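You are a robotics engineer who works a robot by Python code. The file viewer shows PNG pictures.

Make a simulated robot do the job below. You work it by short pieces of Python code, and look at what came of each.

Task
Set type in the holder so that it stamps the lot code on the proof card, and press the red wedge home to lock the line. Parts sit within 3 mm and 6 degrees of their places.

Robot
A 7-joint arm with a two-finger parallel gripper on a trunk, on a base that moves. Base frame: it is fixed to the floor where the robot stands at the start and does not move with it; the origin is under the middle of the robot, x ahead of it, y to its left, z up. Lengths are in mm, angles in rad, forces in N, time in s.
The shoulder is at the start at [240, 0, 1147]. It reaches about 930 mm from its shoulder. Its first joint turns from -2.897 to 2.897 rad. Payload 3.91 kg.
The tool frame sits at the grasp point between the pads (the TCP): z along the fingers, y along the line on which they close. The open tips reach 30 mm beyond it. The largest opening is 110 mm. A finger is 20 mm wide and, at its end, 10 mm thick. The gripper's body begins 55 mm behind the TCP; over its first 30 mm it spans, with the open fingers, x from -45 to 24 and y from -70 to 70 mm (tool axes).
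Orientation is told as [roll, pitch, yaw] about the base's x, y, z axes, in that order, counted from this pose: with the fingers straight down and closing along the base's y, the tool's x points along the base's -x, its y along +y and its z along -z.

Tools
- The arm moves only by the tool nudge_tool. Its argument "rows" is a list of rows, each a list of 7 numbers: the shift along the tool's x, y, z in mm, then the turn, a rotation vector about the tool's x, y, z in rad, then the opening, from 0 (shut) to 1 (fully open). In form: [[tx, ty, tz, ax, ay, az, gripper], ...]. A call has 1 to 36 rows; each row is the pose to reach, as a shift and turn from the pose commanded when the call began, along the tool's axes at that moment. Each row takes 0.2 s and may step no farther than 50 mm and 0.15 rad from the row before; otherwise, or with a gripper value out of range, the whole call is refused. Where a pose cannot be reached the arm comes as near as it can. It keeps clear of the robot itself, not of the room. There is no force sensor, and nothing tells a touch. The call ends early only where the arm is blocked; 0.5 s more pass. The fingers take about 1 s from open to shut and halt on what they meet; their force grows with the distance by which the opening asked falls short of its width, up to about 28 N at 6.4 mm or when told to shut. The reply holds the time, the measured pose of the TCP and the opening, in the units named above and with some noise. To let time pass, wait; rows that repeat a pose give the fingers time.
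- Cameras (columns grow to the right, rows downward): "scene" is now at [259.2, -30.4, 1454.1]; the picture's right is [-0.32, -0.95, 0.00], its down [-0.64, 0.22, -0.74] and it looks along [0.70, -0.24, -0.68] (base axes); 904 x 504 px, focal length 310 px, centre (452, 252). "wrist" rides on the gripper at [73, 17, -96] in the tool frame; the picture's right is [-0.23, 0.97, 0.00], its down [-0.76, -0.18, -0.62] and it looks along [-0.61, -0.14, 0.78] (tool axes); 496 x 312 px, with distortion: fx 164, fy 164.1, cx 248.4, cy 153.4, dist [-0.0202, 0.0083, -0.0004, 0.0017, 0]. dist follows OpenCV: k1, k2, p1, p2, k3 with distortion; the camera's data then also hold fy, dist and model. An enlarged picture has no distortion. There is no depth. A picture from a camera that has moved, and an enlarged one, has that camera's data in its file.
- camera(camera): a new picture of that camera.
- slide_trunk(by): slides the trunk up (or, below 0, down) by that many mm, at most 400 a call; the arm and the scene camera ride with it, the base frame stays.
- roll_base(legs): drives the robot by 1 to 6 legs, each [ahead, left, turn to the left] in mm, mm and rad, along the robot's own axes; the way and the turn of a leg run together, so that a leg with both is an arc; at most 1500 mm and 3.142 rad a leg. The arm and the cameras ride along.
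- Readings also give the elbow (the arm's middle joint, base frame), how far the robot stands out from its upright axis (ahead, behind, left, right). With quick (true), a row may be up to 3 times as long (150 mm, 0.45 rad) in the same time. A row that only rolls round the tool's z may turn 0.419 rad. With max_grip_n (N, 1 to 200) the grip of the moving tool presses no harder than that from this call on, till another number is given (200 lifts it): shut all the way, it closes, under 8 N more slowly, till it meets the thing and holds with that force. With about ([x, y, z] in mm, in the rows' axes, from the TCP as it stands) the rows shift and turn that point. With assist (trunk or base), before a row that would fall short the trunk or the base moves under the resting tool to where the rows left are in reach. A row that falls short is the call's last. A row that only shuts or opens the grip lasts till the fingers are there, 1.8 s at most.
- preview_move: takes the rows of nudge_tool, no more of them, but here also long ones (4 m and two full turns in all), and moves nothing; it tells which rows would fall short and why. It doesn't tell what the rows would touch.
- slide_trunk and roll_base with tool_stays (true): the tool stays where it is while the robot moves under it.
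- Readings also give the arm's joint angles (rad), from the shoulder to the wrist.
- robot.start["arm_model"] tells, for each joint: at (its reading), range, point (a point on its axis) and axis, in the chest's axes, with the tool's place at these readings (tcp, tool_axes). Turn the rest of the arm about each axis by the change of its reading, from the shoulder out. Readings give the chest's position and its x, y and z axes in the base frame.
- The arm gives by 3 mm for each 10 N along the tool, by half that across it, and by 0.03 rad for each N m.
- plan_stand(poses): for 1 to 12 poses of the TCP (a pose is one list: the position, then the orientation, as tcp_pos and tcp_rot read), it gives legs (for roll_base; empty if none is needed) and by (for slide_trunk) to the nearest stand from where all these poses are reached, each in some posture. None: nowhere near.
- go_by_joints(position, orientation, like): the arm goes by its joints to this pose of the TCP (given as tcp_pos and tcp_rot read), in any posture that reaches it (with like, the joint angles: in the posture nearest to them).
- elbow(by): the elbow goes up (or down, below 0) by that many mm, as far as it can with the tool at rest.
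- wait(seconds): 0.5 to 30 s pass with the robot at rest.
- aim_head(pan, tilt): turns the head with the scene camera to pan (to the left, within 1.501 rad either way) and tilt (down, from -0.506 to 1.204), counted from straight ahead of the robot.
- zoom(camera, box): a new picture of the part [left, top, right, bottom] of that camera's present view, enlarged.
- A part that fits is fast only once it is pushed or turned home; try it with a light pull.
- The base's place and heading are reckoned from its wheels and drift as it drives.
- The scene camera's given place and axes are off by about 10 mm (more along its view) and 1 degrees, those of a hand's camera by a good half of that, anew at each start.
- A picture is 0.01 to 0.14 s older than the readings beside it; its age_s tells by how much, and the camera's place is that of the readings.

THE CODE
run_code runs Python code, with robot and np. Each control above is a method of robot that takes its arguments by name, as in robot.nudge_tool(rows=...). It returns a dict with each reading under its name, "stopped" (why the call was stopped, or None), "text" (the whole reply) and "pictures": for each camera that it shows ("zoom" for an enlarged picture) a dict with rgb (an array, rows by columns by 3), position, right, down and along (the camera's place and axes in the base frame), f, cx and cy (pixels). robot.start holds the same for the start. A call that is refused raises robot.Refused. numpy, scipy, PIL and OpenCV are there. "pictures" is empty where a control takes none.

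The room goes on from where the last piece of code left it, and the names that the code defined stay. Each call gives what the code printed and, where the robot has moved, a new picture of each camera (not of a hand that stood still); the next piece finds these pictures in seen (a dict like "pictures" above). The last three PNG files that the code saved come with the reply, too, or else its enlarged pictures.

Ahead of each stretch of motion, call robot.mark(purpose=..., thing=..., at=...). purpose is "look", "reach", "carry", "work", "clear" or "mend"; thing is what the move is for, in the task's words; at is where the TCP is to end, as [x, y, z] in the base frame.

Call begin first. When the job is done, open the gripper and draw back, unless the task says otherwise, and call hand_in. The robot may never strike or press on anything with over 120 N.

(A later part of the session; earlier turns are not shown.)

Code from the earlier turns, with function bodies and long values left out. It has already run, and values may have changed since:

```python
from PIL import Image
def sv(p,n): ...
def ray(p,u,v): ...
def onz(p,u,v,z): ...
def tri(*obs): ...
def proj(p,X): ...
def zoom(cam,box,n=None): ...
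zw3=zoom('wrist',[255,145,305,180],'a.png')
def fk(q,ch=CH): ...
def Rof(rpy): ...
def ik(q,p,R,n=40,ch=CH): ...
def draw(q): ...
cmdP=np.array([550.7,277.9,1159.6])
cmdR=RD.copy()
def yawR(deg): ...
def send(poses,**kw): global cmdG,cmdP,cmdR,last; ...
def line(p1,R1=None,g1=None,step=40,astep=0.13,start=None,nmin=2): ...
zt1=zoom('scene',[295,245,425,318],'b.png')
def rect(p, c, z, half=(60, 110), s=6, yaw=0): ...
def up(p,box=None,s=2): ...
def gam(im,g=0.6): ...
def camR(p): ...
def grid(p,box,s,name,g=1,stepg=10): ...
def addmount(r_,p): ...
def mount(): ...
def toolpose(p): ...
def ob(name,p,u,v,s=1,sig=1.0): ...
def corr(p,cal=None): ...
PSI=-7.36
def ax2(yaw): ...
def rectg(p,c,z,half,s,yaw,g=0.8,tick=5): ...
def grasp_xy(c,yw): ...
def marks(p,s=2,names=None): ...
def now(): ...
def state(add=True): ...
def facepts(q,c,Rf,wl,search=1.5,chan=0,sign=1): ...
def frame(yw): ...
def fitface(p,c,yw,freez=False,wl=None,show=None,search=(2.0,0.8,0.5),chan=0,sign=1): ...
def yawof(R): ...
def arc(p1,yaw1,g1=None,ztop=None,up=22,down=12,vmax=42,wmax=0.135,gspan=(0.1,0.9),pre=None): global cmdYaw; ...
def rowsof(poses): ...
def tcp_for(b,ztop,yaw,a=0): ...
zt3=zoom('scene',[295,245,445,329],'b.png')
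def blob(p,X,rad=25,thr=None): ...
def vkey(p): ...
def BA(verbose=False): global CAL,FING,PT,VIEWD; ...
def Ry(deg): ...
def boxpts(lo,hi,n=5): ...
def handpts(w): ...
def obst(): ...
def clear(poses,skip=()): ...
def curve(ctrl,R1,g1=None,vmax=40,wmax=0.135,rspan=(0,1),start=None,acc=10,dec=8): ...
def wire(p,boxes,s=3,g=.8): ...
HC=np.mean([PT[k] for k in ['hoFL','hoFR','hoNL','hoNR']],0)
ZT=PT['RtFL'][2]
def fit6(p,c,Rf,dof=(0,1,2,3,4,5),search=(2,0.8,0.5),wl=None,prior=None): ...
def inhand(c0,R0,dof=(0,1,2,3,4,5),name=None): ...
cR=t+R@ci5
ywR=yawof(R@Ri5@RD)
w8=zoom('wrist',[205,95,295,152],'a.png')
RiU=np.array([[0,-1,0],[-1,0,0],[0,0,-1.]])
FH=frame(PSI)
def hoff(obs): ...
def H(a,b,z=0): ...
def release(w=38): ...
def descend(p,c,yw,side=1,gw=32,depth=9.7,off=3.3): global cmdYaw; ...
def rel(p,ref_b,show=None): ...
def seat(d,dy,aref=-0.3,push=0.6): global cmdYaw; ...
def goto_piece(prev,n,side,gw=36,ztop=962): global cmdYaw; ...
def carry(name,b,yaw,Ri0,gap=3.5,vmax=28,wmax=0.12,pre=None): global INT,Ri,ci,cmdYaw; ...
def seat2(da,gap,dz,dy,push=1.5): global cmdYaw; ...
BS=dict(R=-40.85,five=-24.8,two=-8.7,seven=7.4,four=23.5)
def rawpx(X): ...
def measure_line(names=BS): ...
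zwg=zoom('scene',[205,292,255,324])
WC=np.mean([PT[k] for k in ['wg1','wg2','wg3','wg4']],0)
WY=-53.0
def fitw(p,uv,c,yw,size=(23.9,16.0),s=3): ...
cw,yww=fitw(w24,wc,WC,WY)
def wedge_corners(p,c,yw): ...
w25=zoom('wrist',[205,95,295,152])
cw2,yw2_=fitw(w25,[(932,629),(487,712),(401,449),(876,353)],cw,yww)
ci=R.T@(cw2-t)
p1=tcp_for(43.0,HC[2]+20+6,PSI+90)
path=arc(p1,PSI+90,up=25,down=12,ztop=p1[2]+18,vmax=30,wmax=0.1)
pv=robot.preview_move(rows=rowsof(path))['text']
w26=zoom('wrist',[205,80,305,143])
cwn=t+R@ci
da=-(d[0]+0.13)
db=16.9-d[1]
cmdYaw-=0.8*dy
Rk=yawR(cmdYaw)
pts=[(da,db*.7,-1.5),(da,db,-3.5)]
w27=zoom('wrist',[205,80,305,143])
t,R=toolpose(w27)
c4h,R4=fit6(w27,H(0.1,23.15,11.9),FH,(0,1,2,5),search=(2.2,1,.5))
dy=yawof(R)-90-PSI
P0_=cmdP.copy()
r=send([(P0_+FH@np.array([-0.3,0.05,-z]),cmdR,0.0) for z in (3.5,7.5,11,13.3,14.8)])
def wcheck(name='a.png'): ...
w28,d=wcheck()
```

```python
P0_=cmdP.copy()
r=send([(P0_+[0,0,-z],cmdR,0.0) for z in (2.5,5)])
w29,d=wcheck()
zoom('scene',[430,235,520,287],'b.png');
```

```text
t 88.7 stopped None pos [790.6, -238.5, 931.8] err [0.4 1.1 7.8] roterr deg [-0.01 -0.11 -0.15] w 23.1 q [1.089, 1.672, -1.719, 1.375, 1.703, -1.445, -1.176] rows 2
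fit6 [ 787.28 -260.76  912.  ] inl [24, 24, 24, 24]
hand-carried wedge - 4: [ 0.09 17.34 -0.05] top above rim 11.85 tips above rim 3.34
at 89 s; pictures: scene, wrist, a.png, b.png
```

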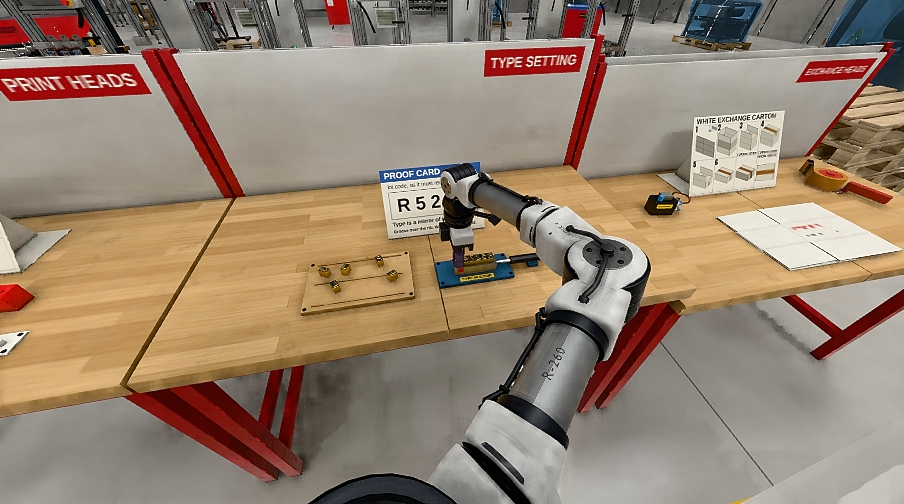

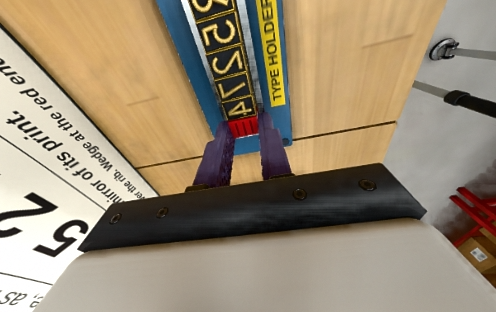

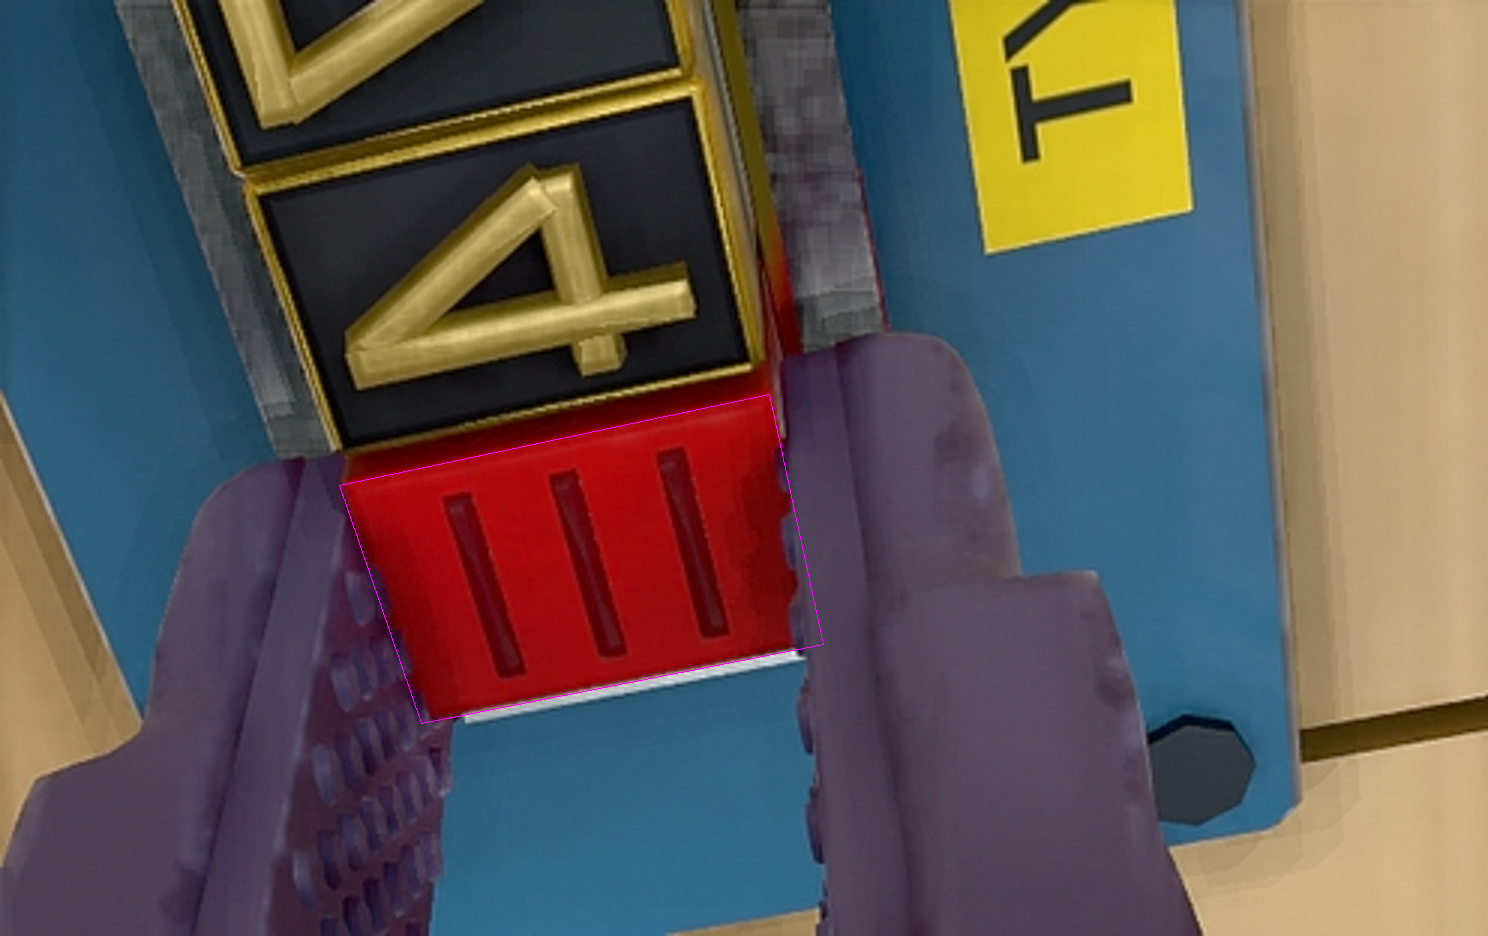

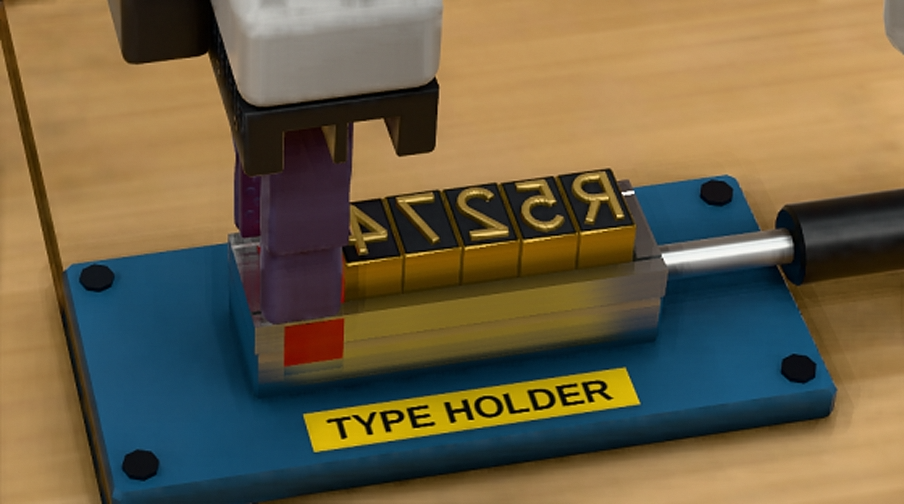

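```python
def loc_rays(p,top,pts,c0,s):
    c,yw=fitw(p,top,c0,WY,s=s);F=frame(yw);q=corr(p)
    return [(F.T@(ray(q,u/s,v/s)[0]-c),F.T@ray(q,u/s,v/s)[1]) for u,v in pts]
ims=[]
for p,box in [(w25,(120,50,320,130)),(zwg,(380,250,600,400))]:
    ims.append(gam(up(p,box,6),.7))
ims[0].save('a.png');ims[1].save('b.png')
gam(up(zw3,(190,100,320,230),8),.7).save('c.png')
```

```text
at 89 s; pictures: a.png, b.png, c.png
```

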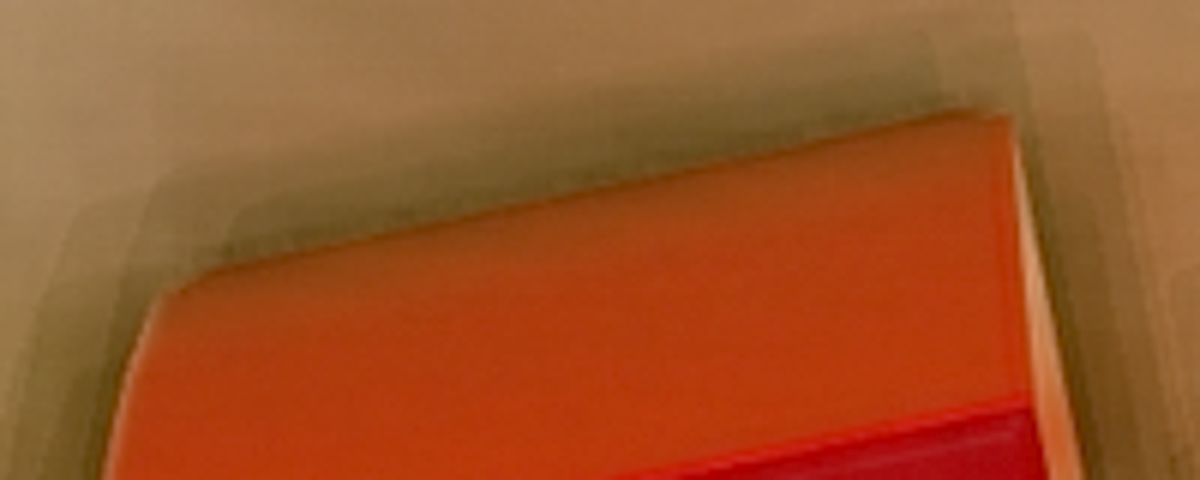

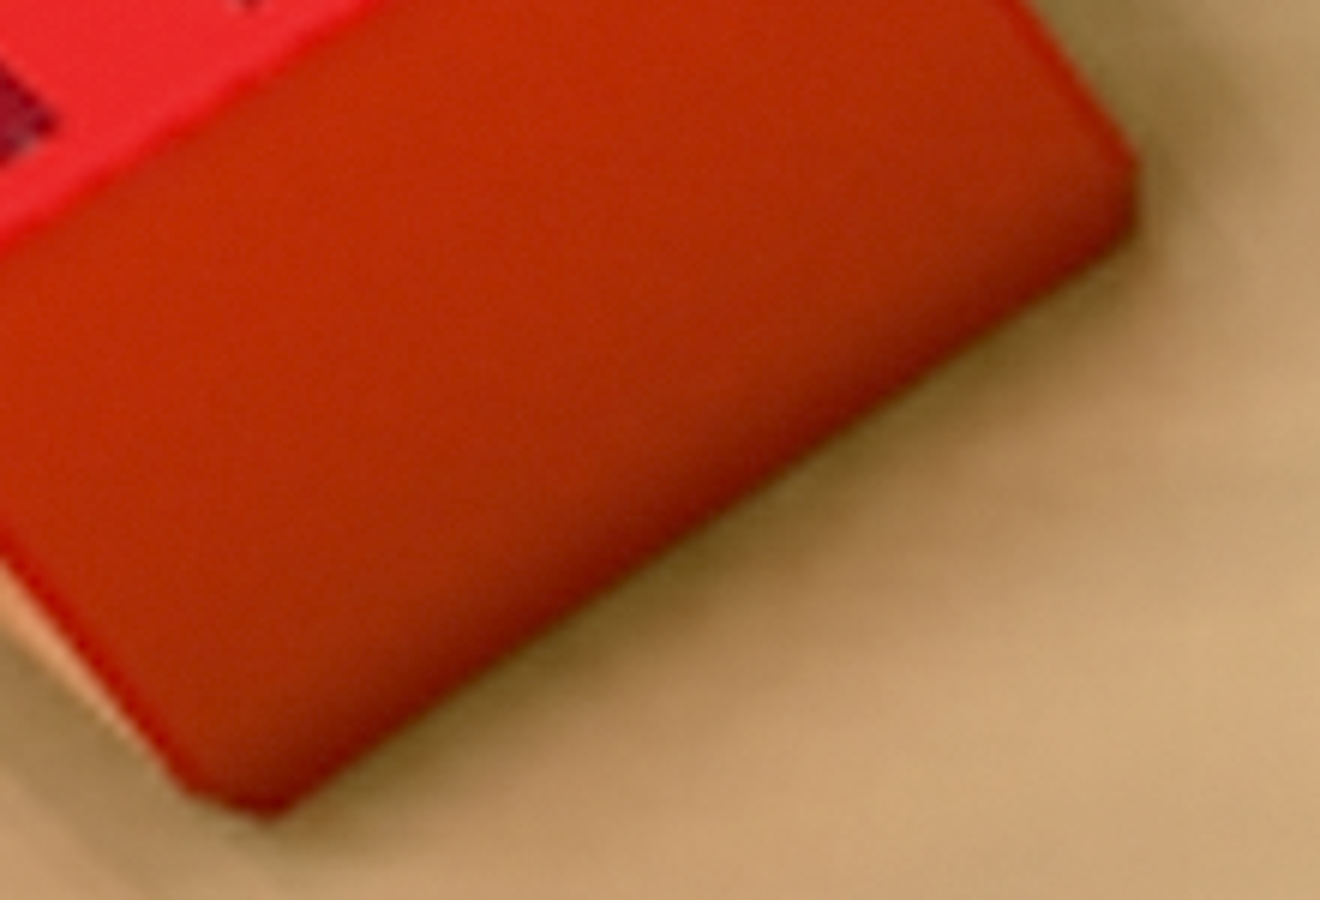

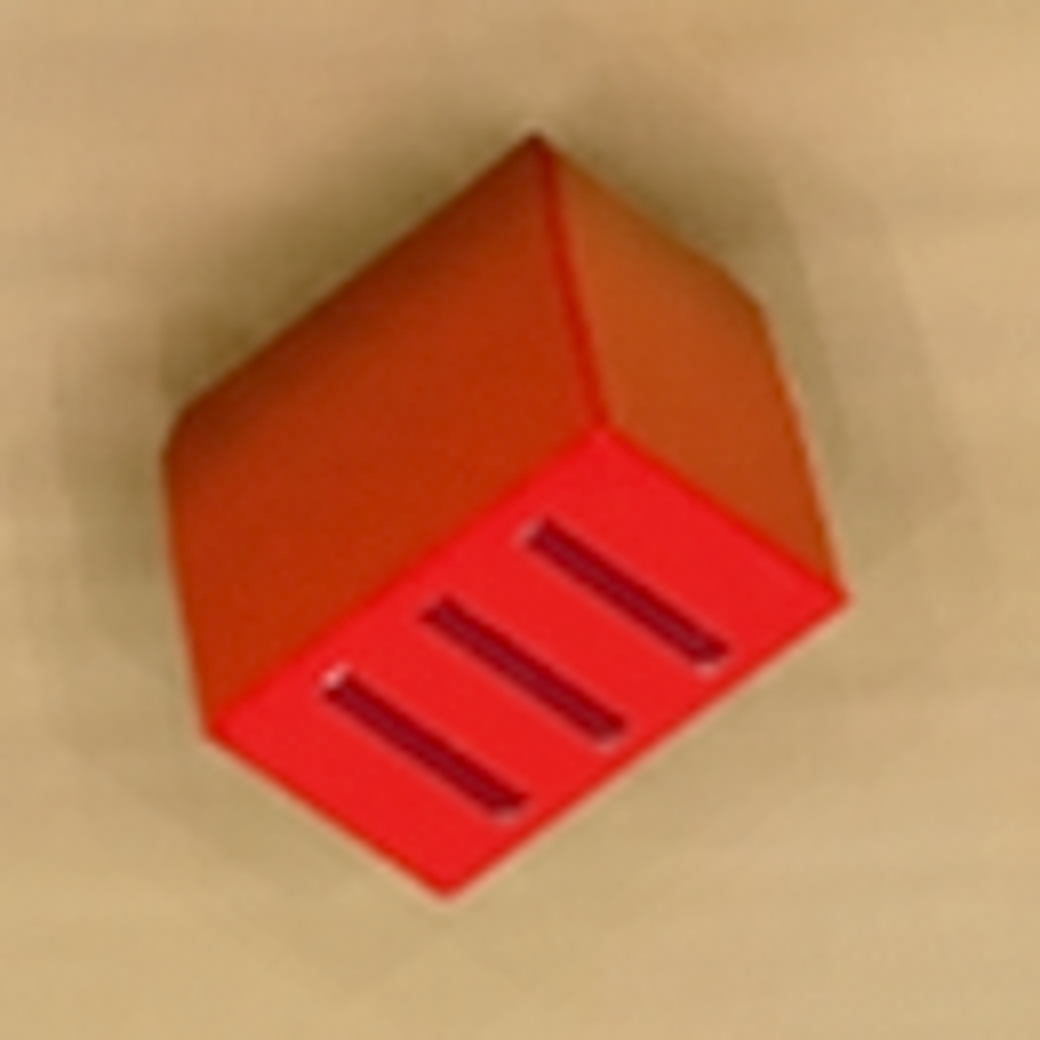

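```python
A=loc_rays(w25,[(932,629),(487,712),(401,449),(876,353)],[(3*(120+x/6),3*(50+y/6)) for x,y in [(160,292),(215,271),(965,108),(1012,114)]],cw,3)
B=loc_rays(zwg,[(298,259),(460,154),(515,202),(356,308)],[(380+x/6,250+y/6) for x,y in [(1140,165),(1136,228),(272,826),(185,790)]],WC,1)
for a,b in zip(A,B):
    M=np.zeros((3,3));v=np.zeros(3)
    for o,d_ in (a,b):K=np.eye(3)-np.outer(d_,d_);M+=K;v+=K@o
    x=np.linalg.solve(M,v);print(x.round(2),np.linalg.norm(np.cross(x-a[0],a[1])).round(2))
# type height by the same sort of measure
t,R=toolpose(w8);c,yw=fitface(w8,cR,ywR,freez=True);F=frame(yw);q=corr(w8)
for u,v in [(143,97),(283,68)]:
    o,d_=ray(q,u,v);o=F.T@(o-c);d_=F.T@d_;print((o+d_*(-8-o[1])/d_[1]).round(1),(o+d_*(-7.6-o[1])/d_[1]).round(1))
```

```text
wedge [846.22 316.46 881.17 -53.44] [-0.1  0.2  0.3  0.1 -0.1 -0.2 -0.1 -0.1]
wedge [848.86 316.8  878.38 -52.89] [ 0.9  0.  -0.7  0.3  0.7 -0.5 -1.   0.2]
[ 11.82  -7.21 -18.98] 0.03
[ 10.85  -6.4  -21.41] 0.16
[-10.95  -6.51 -21.58] 0.22
[-12.16  -7.59 -18.05] 0.06
face [ 706.03 -160.95  881.45] yaw 49.95 size [14.45 22.4 ] inl [24, 24, 24, 24]
[ 12.  -8. -21.] [ 12.2  -7.6 -22. ]
[-11.7  -8.  -20.3] [-11.7  -7.6 -21.3]
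at 89 s; pictures: none, as the robot has not moved
```

```python
robot.mark(purpose='work',thing='red wedge: light pull to check the lock',at=[float(x) for x in cmdP+[0,0,9.5]])
P0_=cmdP.copy()
r=send([(P0_+[0,0,z],cmdR,0.0) for z in (4,7.5,9.8)])
w30,d=wcheck()
zoom('scene',[430,235,520,287],'b.png');
```

```text
t 89.6 stopped None pos [790.6, -238.5, 931.8] err [ 0.4  1.1 -2. ] roterr deg [ 0.1  -0.13 -0.15] w 23.1 q [1.096, 1.674, -1.714, 1.384, 1.702, -1.447, -1.173] rows 3
fit6 [ 787.32 -260.77  912.02] inl [24, 24, 24, 24]
hand-carried wedge - 4: [ 0.09 17.32 -0.05] top above rim 11.85 tips above rim 3.34
at 90 s; pictures: scene, wrist, a.png, b.png
```

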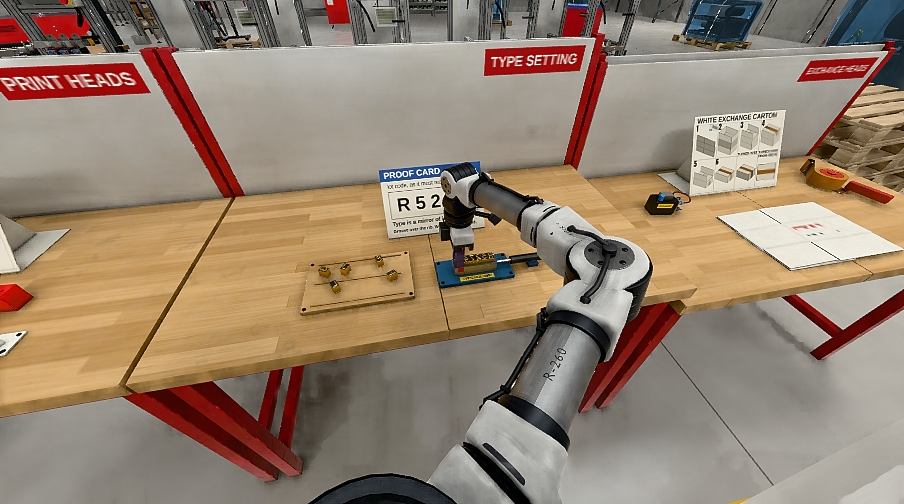

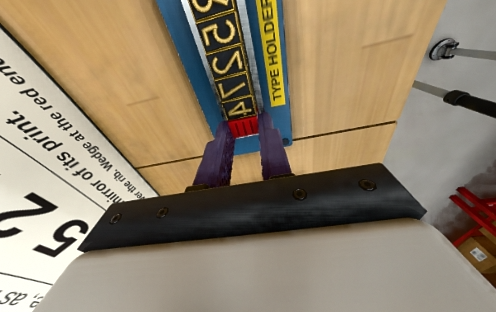

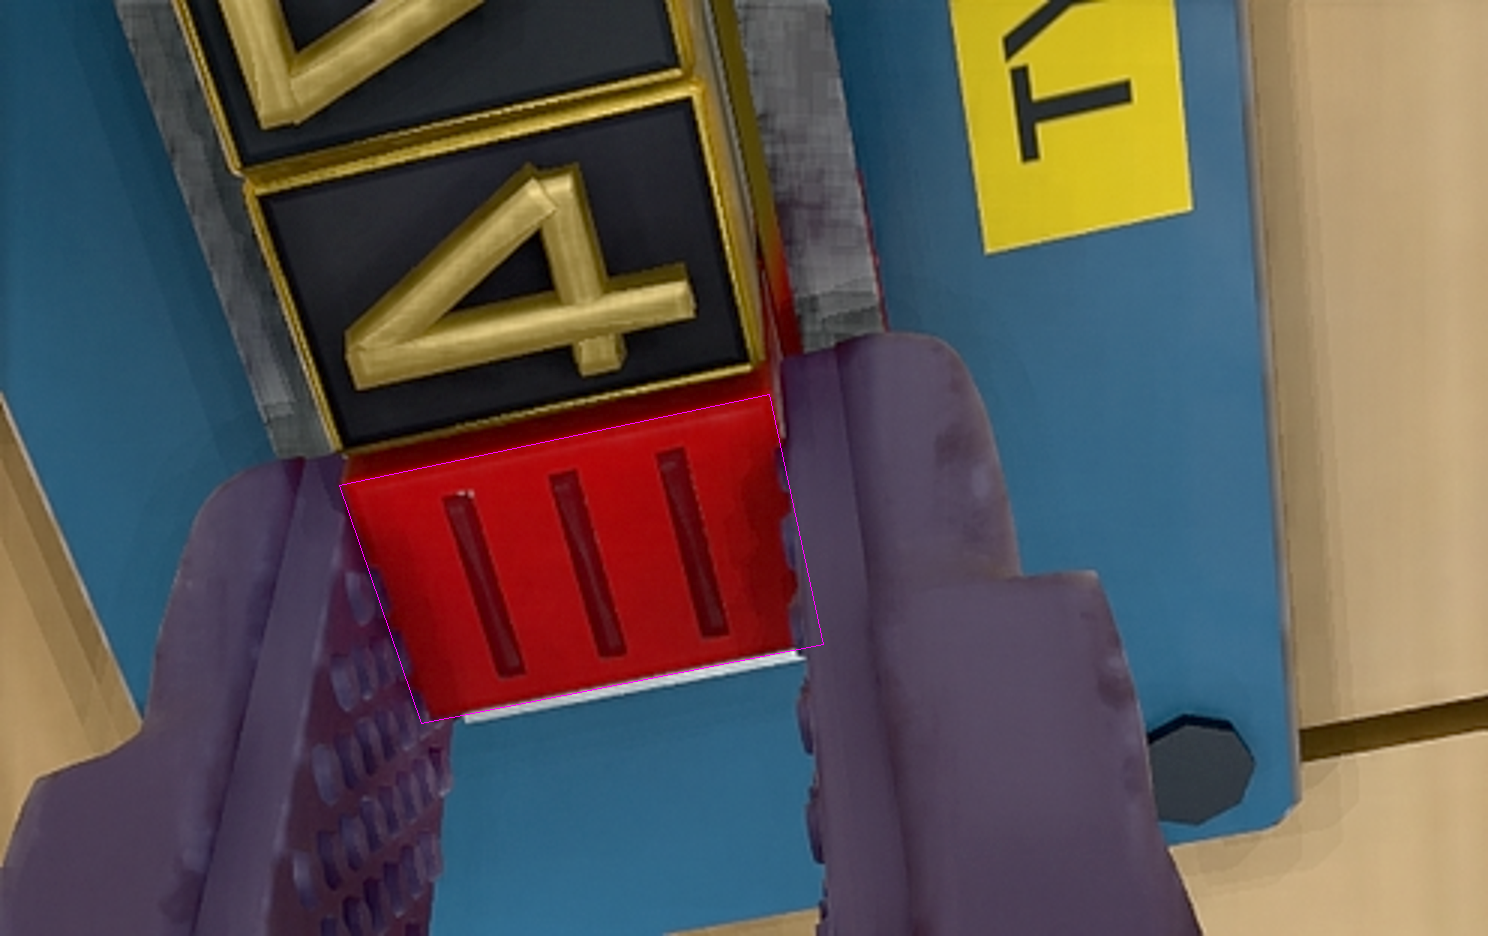

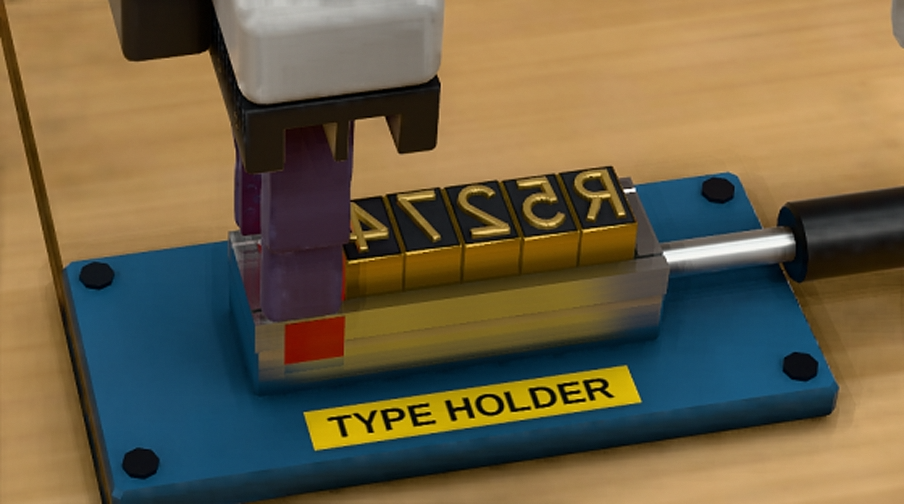

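```python
r=send([(cmdP+[0,0,1.5],cmdR,0.0)])
w31,d=wcheck()
```

```text
t 89.9 stopped None pos [790.6, -238.5, 931.8] err [ 0.4  1.1 -3.5] roterr deg [ 0.11 -0.01 -0.15] w 23.1 q [1.096, 1.672, -1.714, 1.382, 1.702, -1.447, -1.173] rows 1
fit6 [ 787.32 -260.75  912.04] inl [24, 24, 24, 24]
hand-carried wedge - 4: [ 0.09 17.33 -0.05] top above rim 11.85 tips above rim 3.34
at 90 s; pictures: scene, wrist, a.png
```

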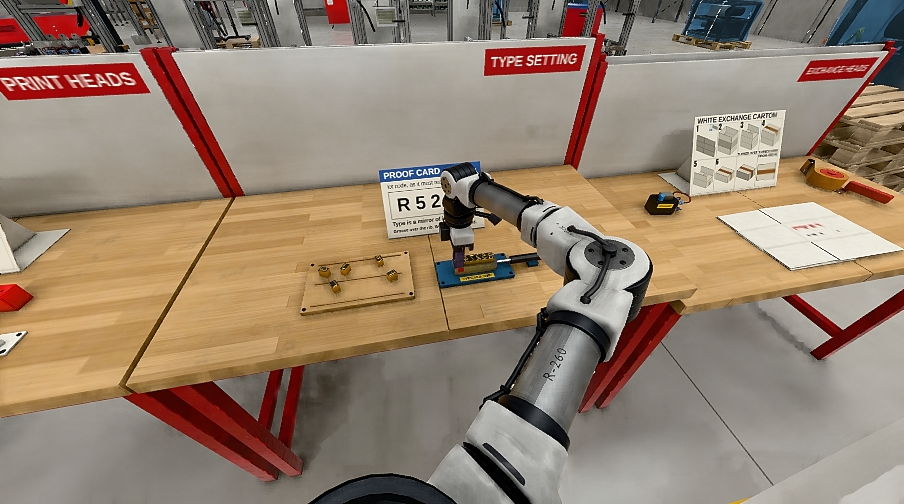

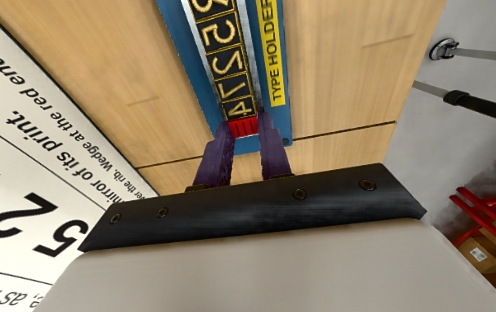

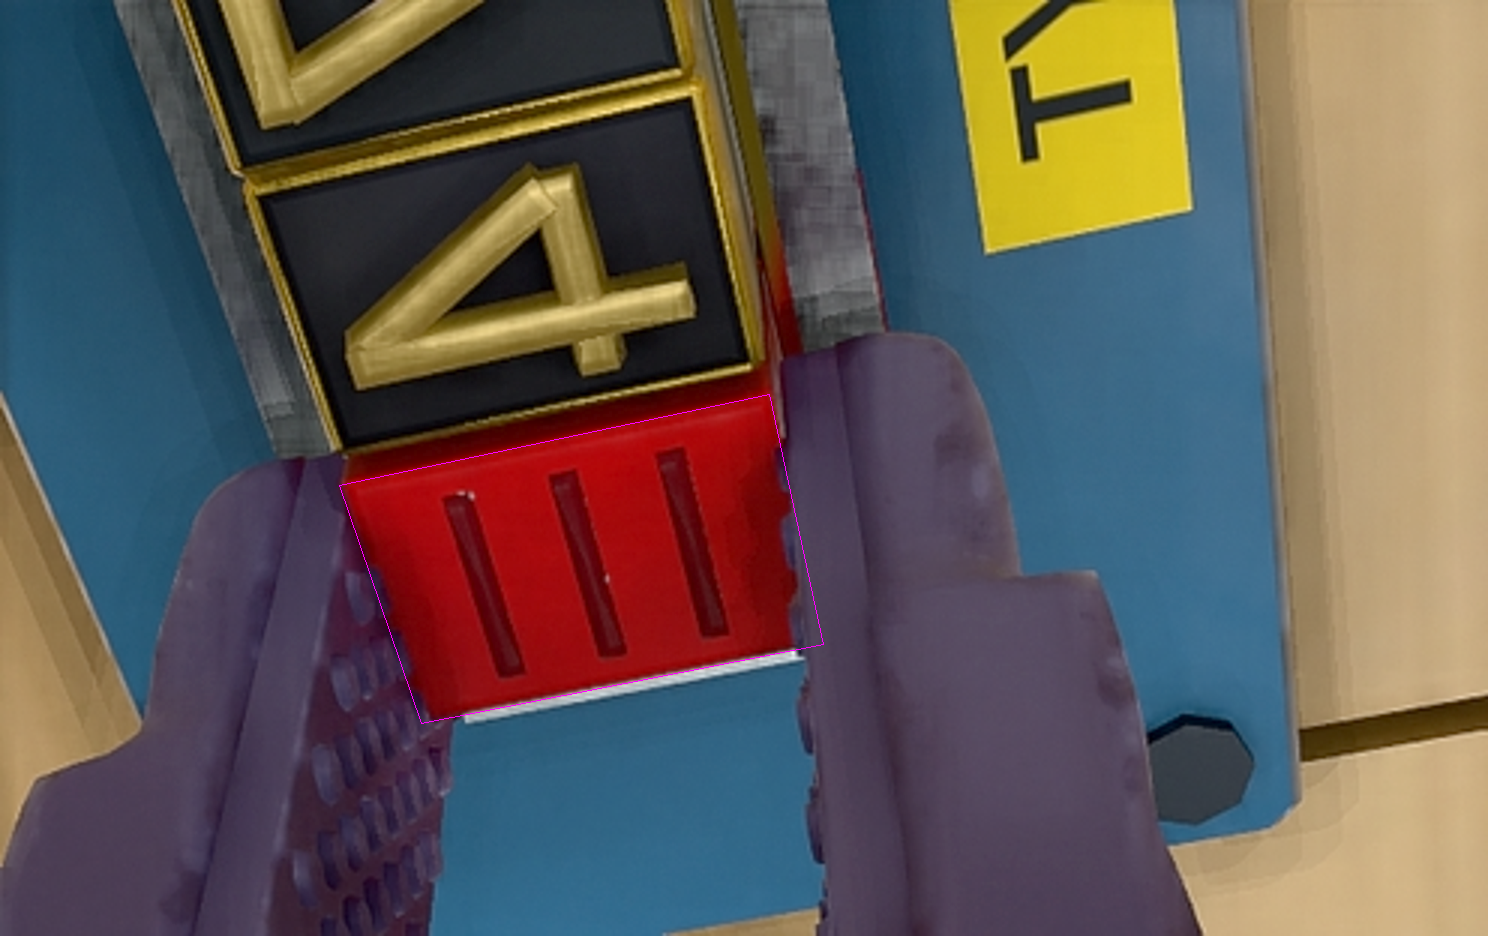

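```python
pp=cmdP+[0,0,-3.8];pe=pp+[0,0,110]
robot.mark(purpose='clear',thing='red wedge',at=[float(x) for x in pe])
path=[(pp,cmdR,0.0),(pp,cmdR,45/110)]+line(pe,g1=0.7,start=(pp,cmdR,45/110),step=35)
r=send(path)
zf=zoom('scene',[430,240,520,292],'a.png')
im=Image.fromarray(rectg(zf,HC,HC[2]+11.9,(24,62),10,PSI));Image.fromarray(np.vstack([np.asarray(im),np.asarray(im)[:,::-1]])).save('b.png')
for n,b in BS.items(): fitface(zf,H(0,b,11.9),PSI)
print('tray')
zt4=zoom('scene',[295,245,445,329],'c.png')
for n,(u,v),yw in [('L',(271,266),19.7),('F',(670,190),-68),('J',(345,146),-43),('3',(199,165),48),('P',(581,90),10)]:
    c0=onz(corr(zt1),u,v,ZT);print(n);fitface(zt3,c0,yw);fitface(zt4,c0,yw)
```

```text
t 92.3 stopped None pos [791.4, -238.9, 1042.0] err [1.2 0.7 0.5] roterr deg [ 0.21 -0.2  -0.15] w 77.0 q [1.091, 1.801, -1.602, 1.34, 1.805, -1.588, -1.197] rows 7
face [ 778.94 -324.41  912.07] yaw -7.65 size [14.65 22.72] inl [16, 21, 24, 20]
face [ 781.03 -308.45  912.07] yaw -7.61 size [14.59 22.74] inl [17, 20, 24, 23]
face [ 783.47 -292.58  912.07] yaw -7.65 size [14.57 22.6 ] inl [19, 17, 24, 22]
face [ 785.87 -276.66  912.07] yaw -7.65 size [14.59 22.84] inl [16, 19, 24, 24]
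face [ 787.57 -260.67  912.07] yaw -7.53 size [14.57 22.58] inl [18, 21, 24, 24]
tray
L
face [824.1   70.92 893.94] yaw 19.80 size [14.72 22.6 ] inl [22, 24, 24, 21]
face [824.07  70.89 893.94] yaw 19.61 size [14.81 22.71] inl [23, 24, 24, 22]
F
face [816.01 -69.79 893.94] yaw -67.92 size [14.65 22.76] inl [24, 24, 21, 23]
face [815.98 -69.85 893.94] yaw -67.88 size [14.68 22.95] inl [20, 24, 24, 22]
J
face [876.89  41.44 893.94] yaw -36.45 size [14.67 22.81] inl [23, 23, 24, 24]
face [876.82  41.43 893.94] yaw -36.54 size [14.72 22.82] inl [24, 24, 24, 24]
3
face [884.44  93.87 893.94] yaw 55.22 size [15.12 23.01] inl [24, 24, 23, 23]
face [884.38  93.87 893.94] yaw 55.13 size [15.19 23.02] inl [24, 24, 23, 24]
P
face [881.24 -47.42 893.94] yaw 10.05 size [14.78 22.92] inl [11, 22, 24, 22]
face [881.16 -47.4  893.94] yaw 10.13 size [14.82 22.85] inl [17, 23, 23, 22]
at 92 s; pictures: scene, wrist, a.png, b.png, c.png
```

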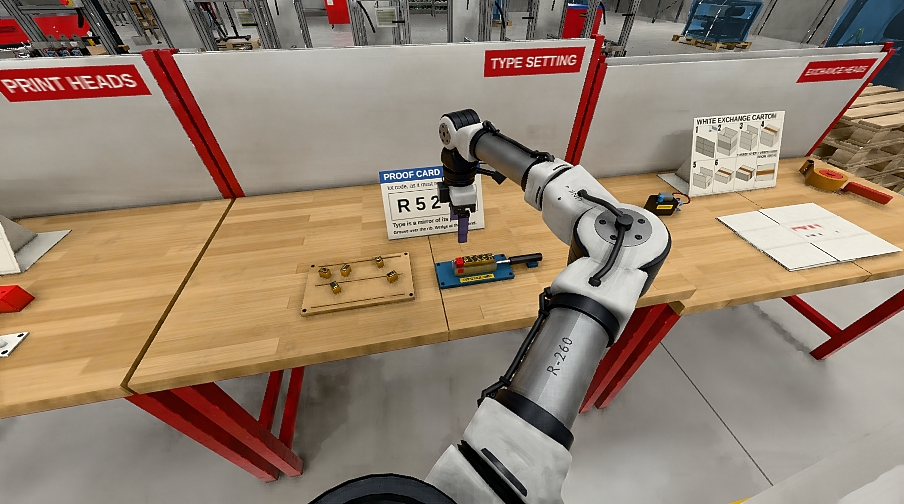

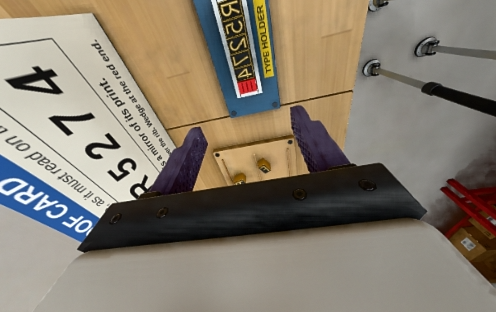

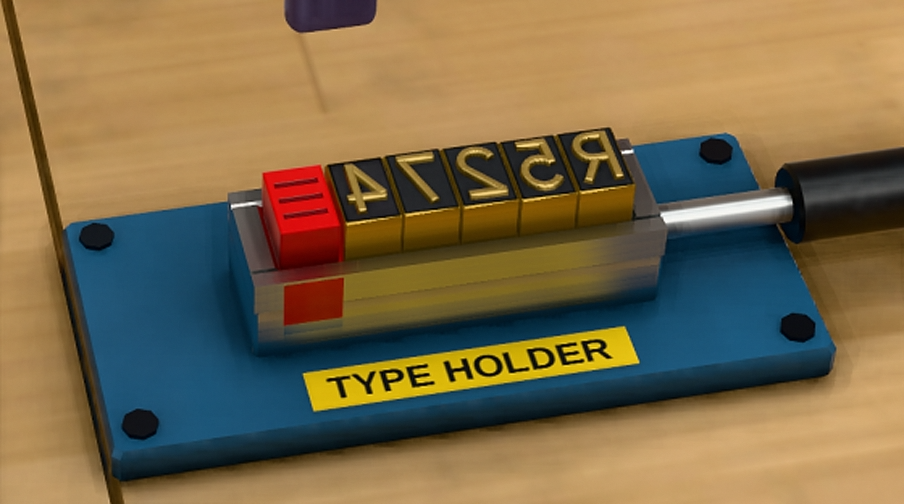

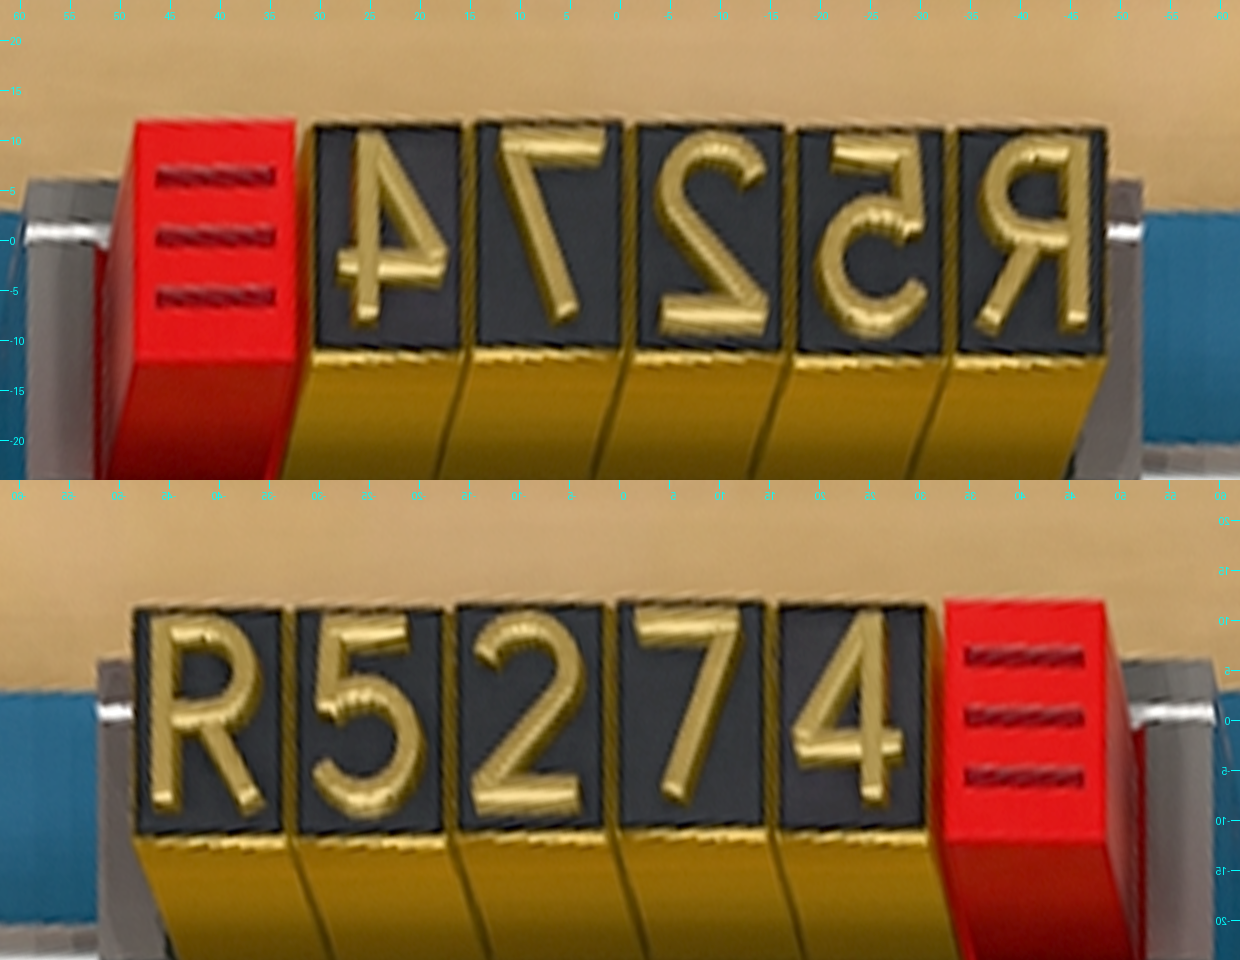

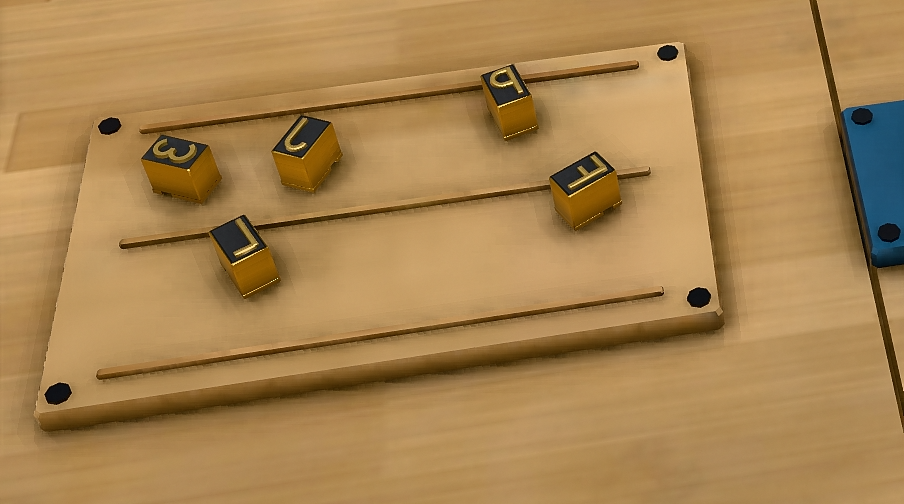

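Request:
hand_in()

```text
Handed in.
```

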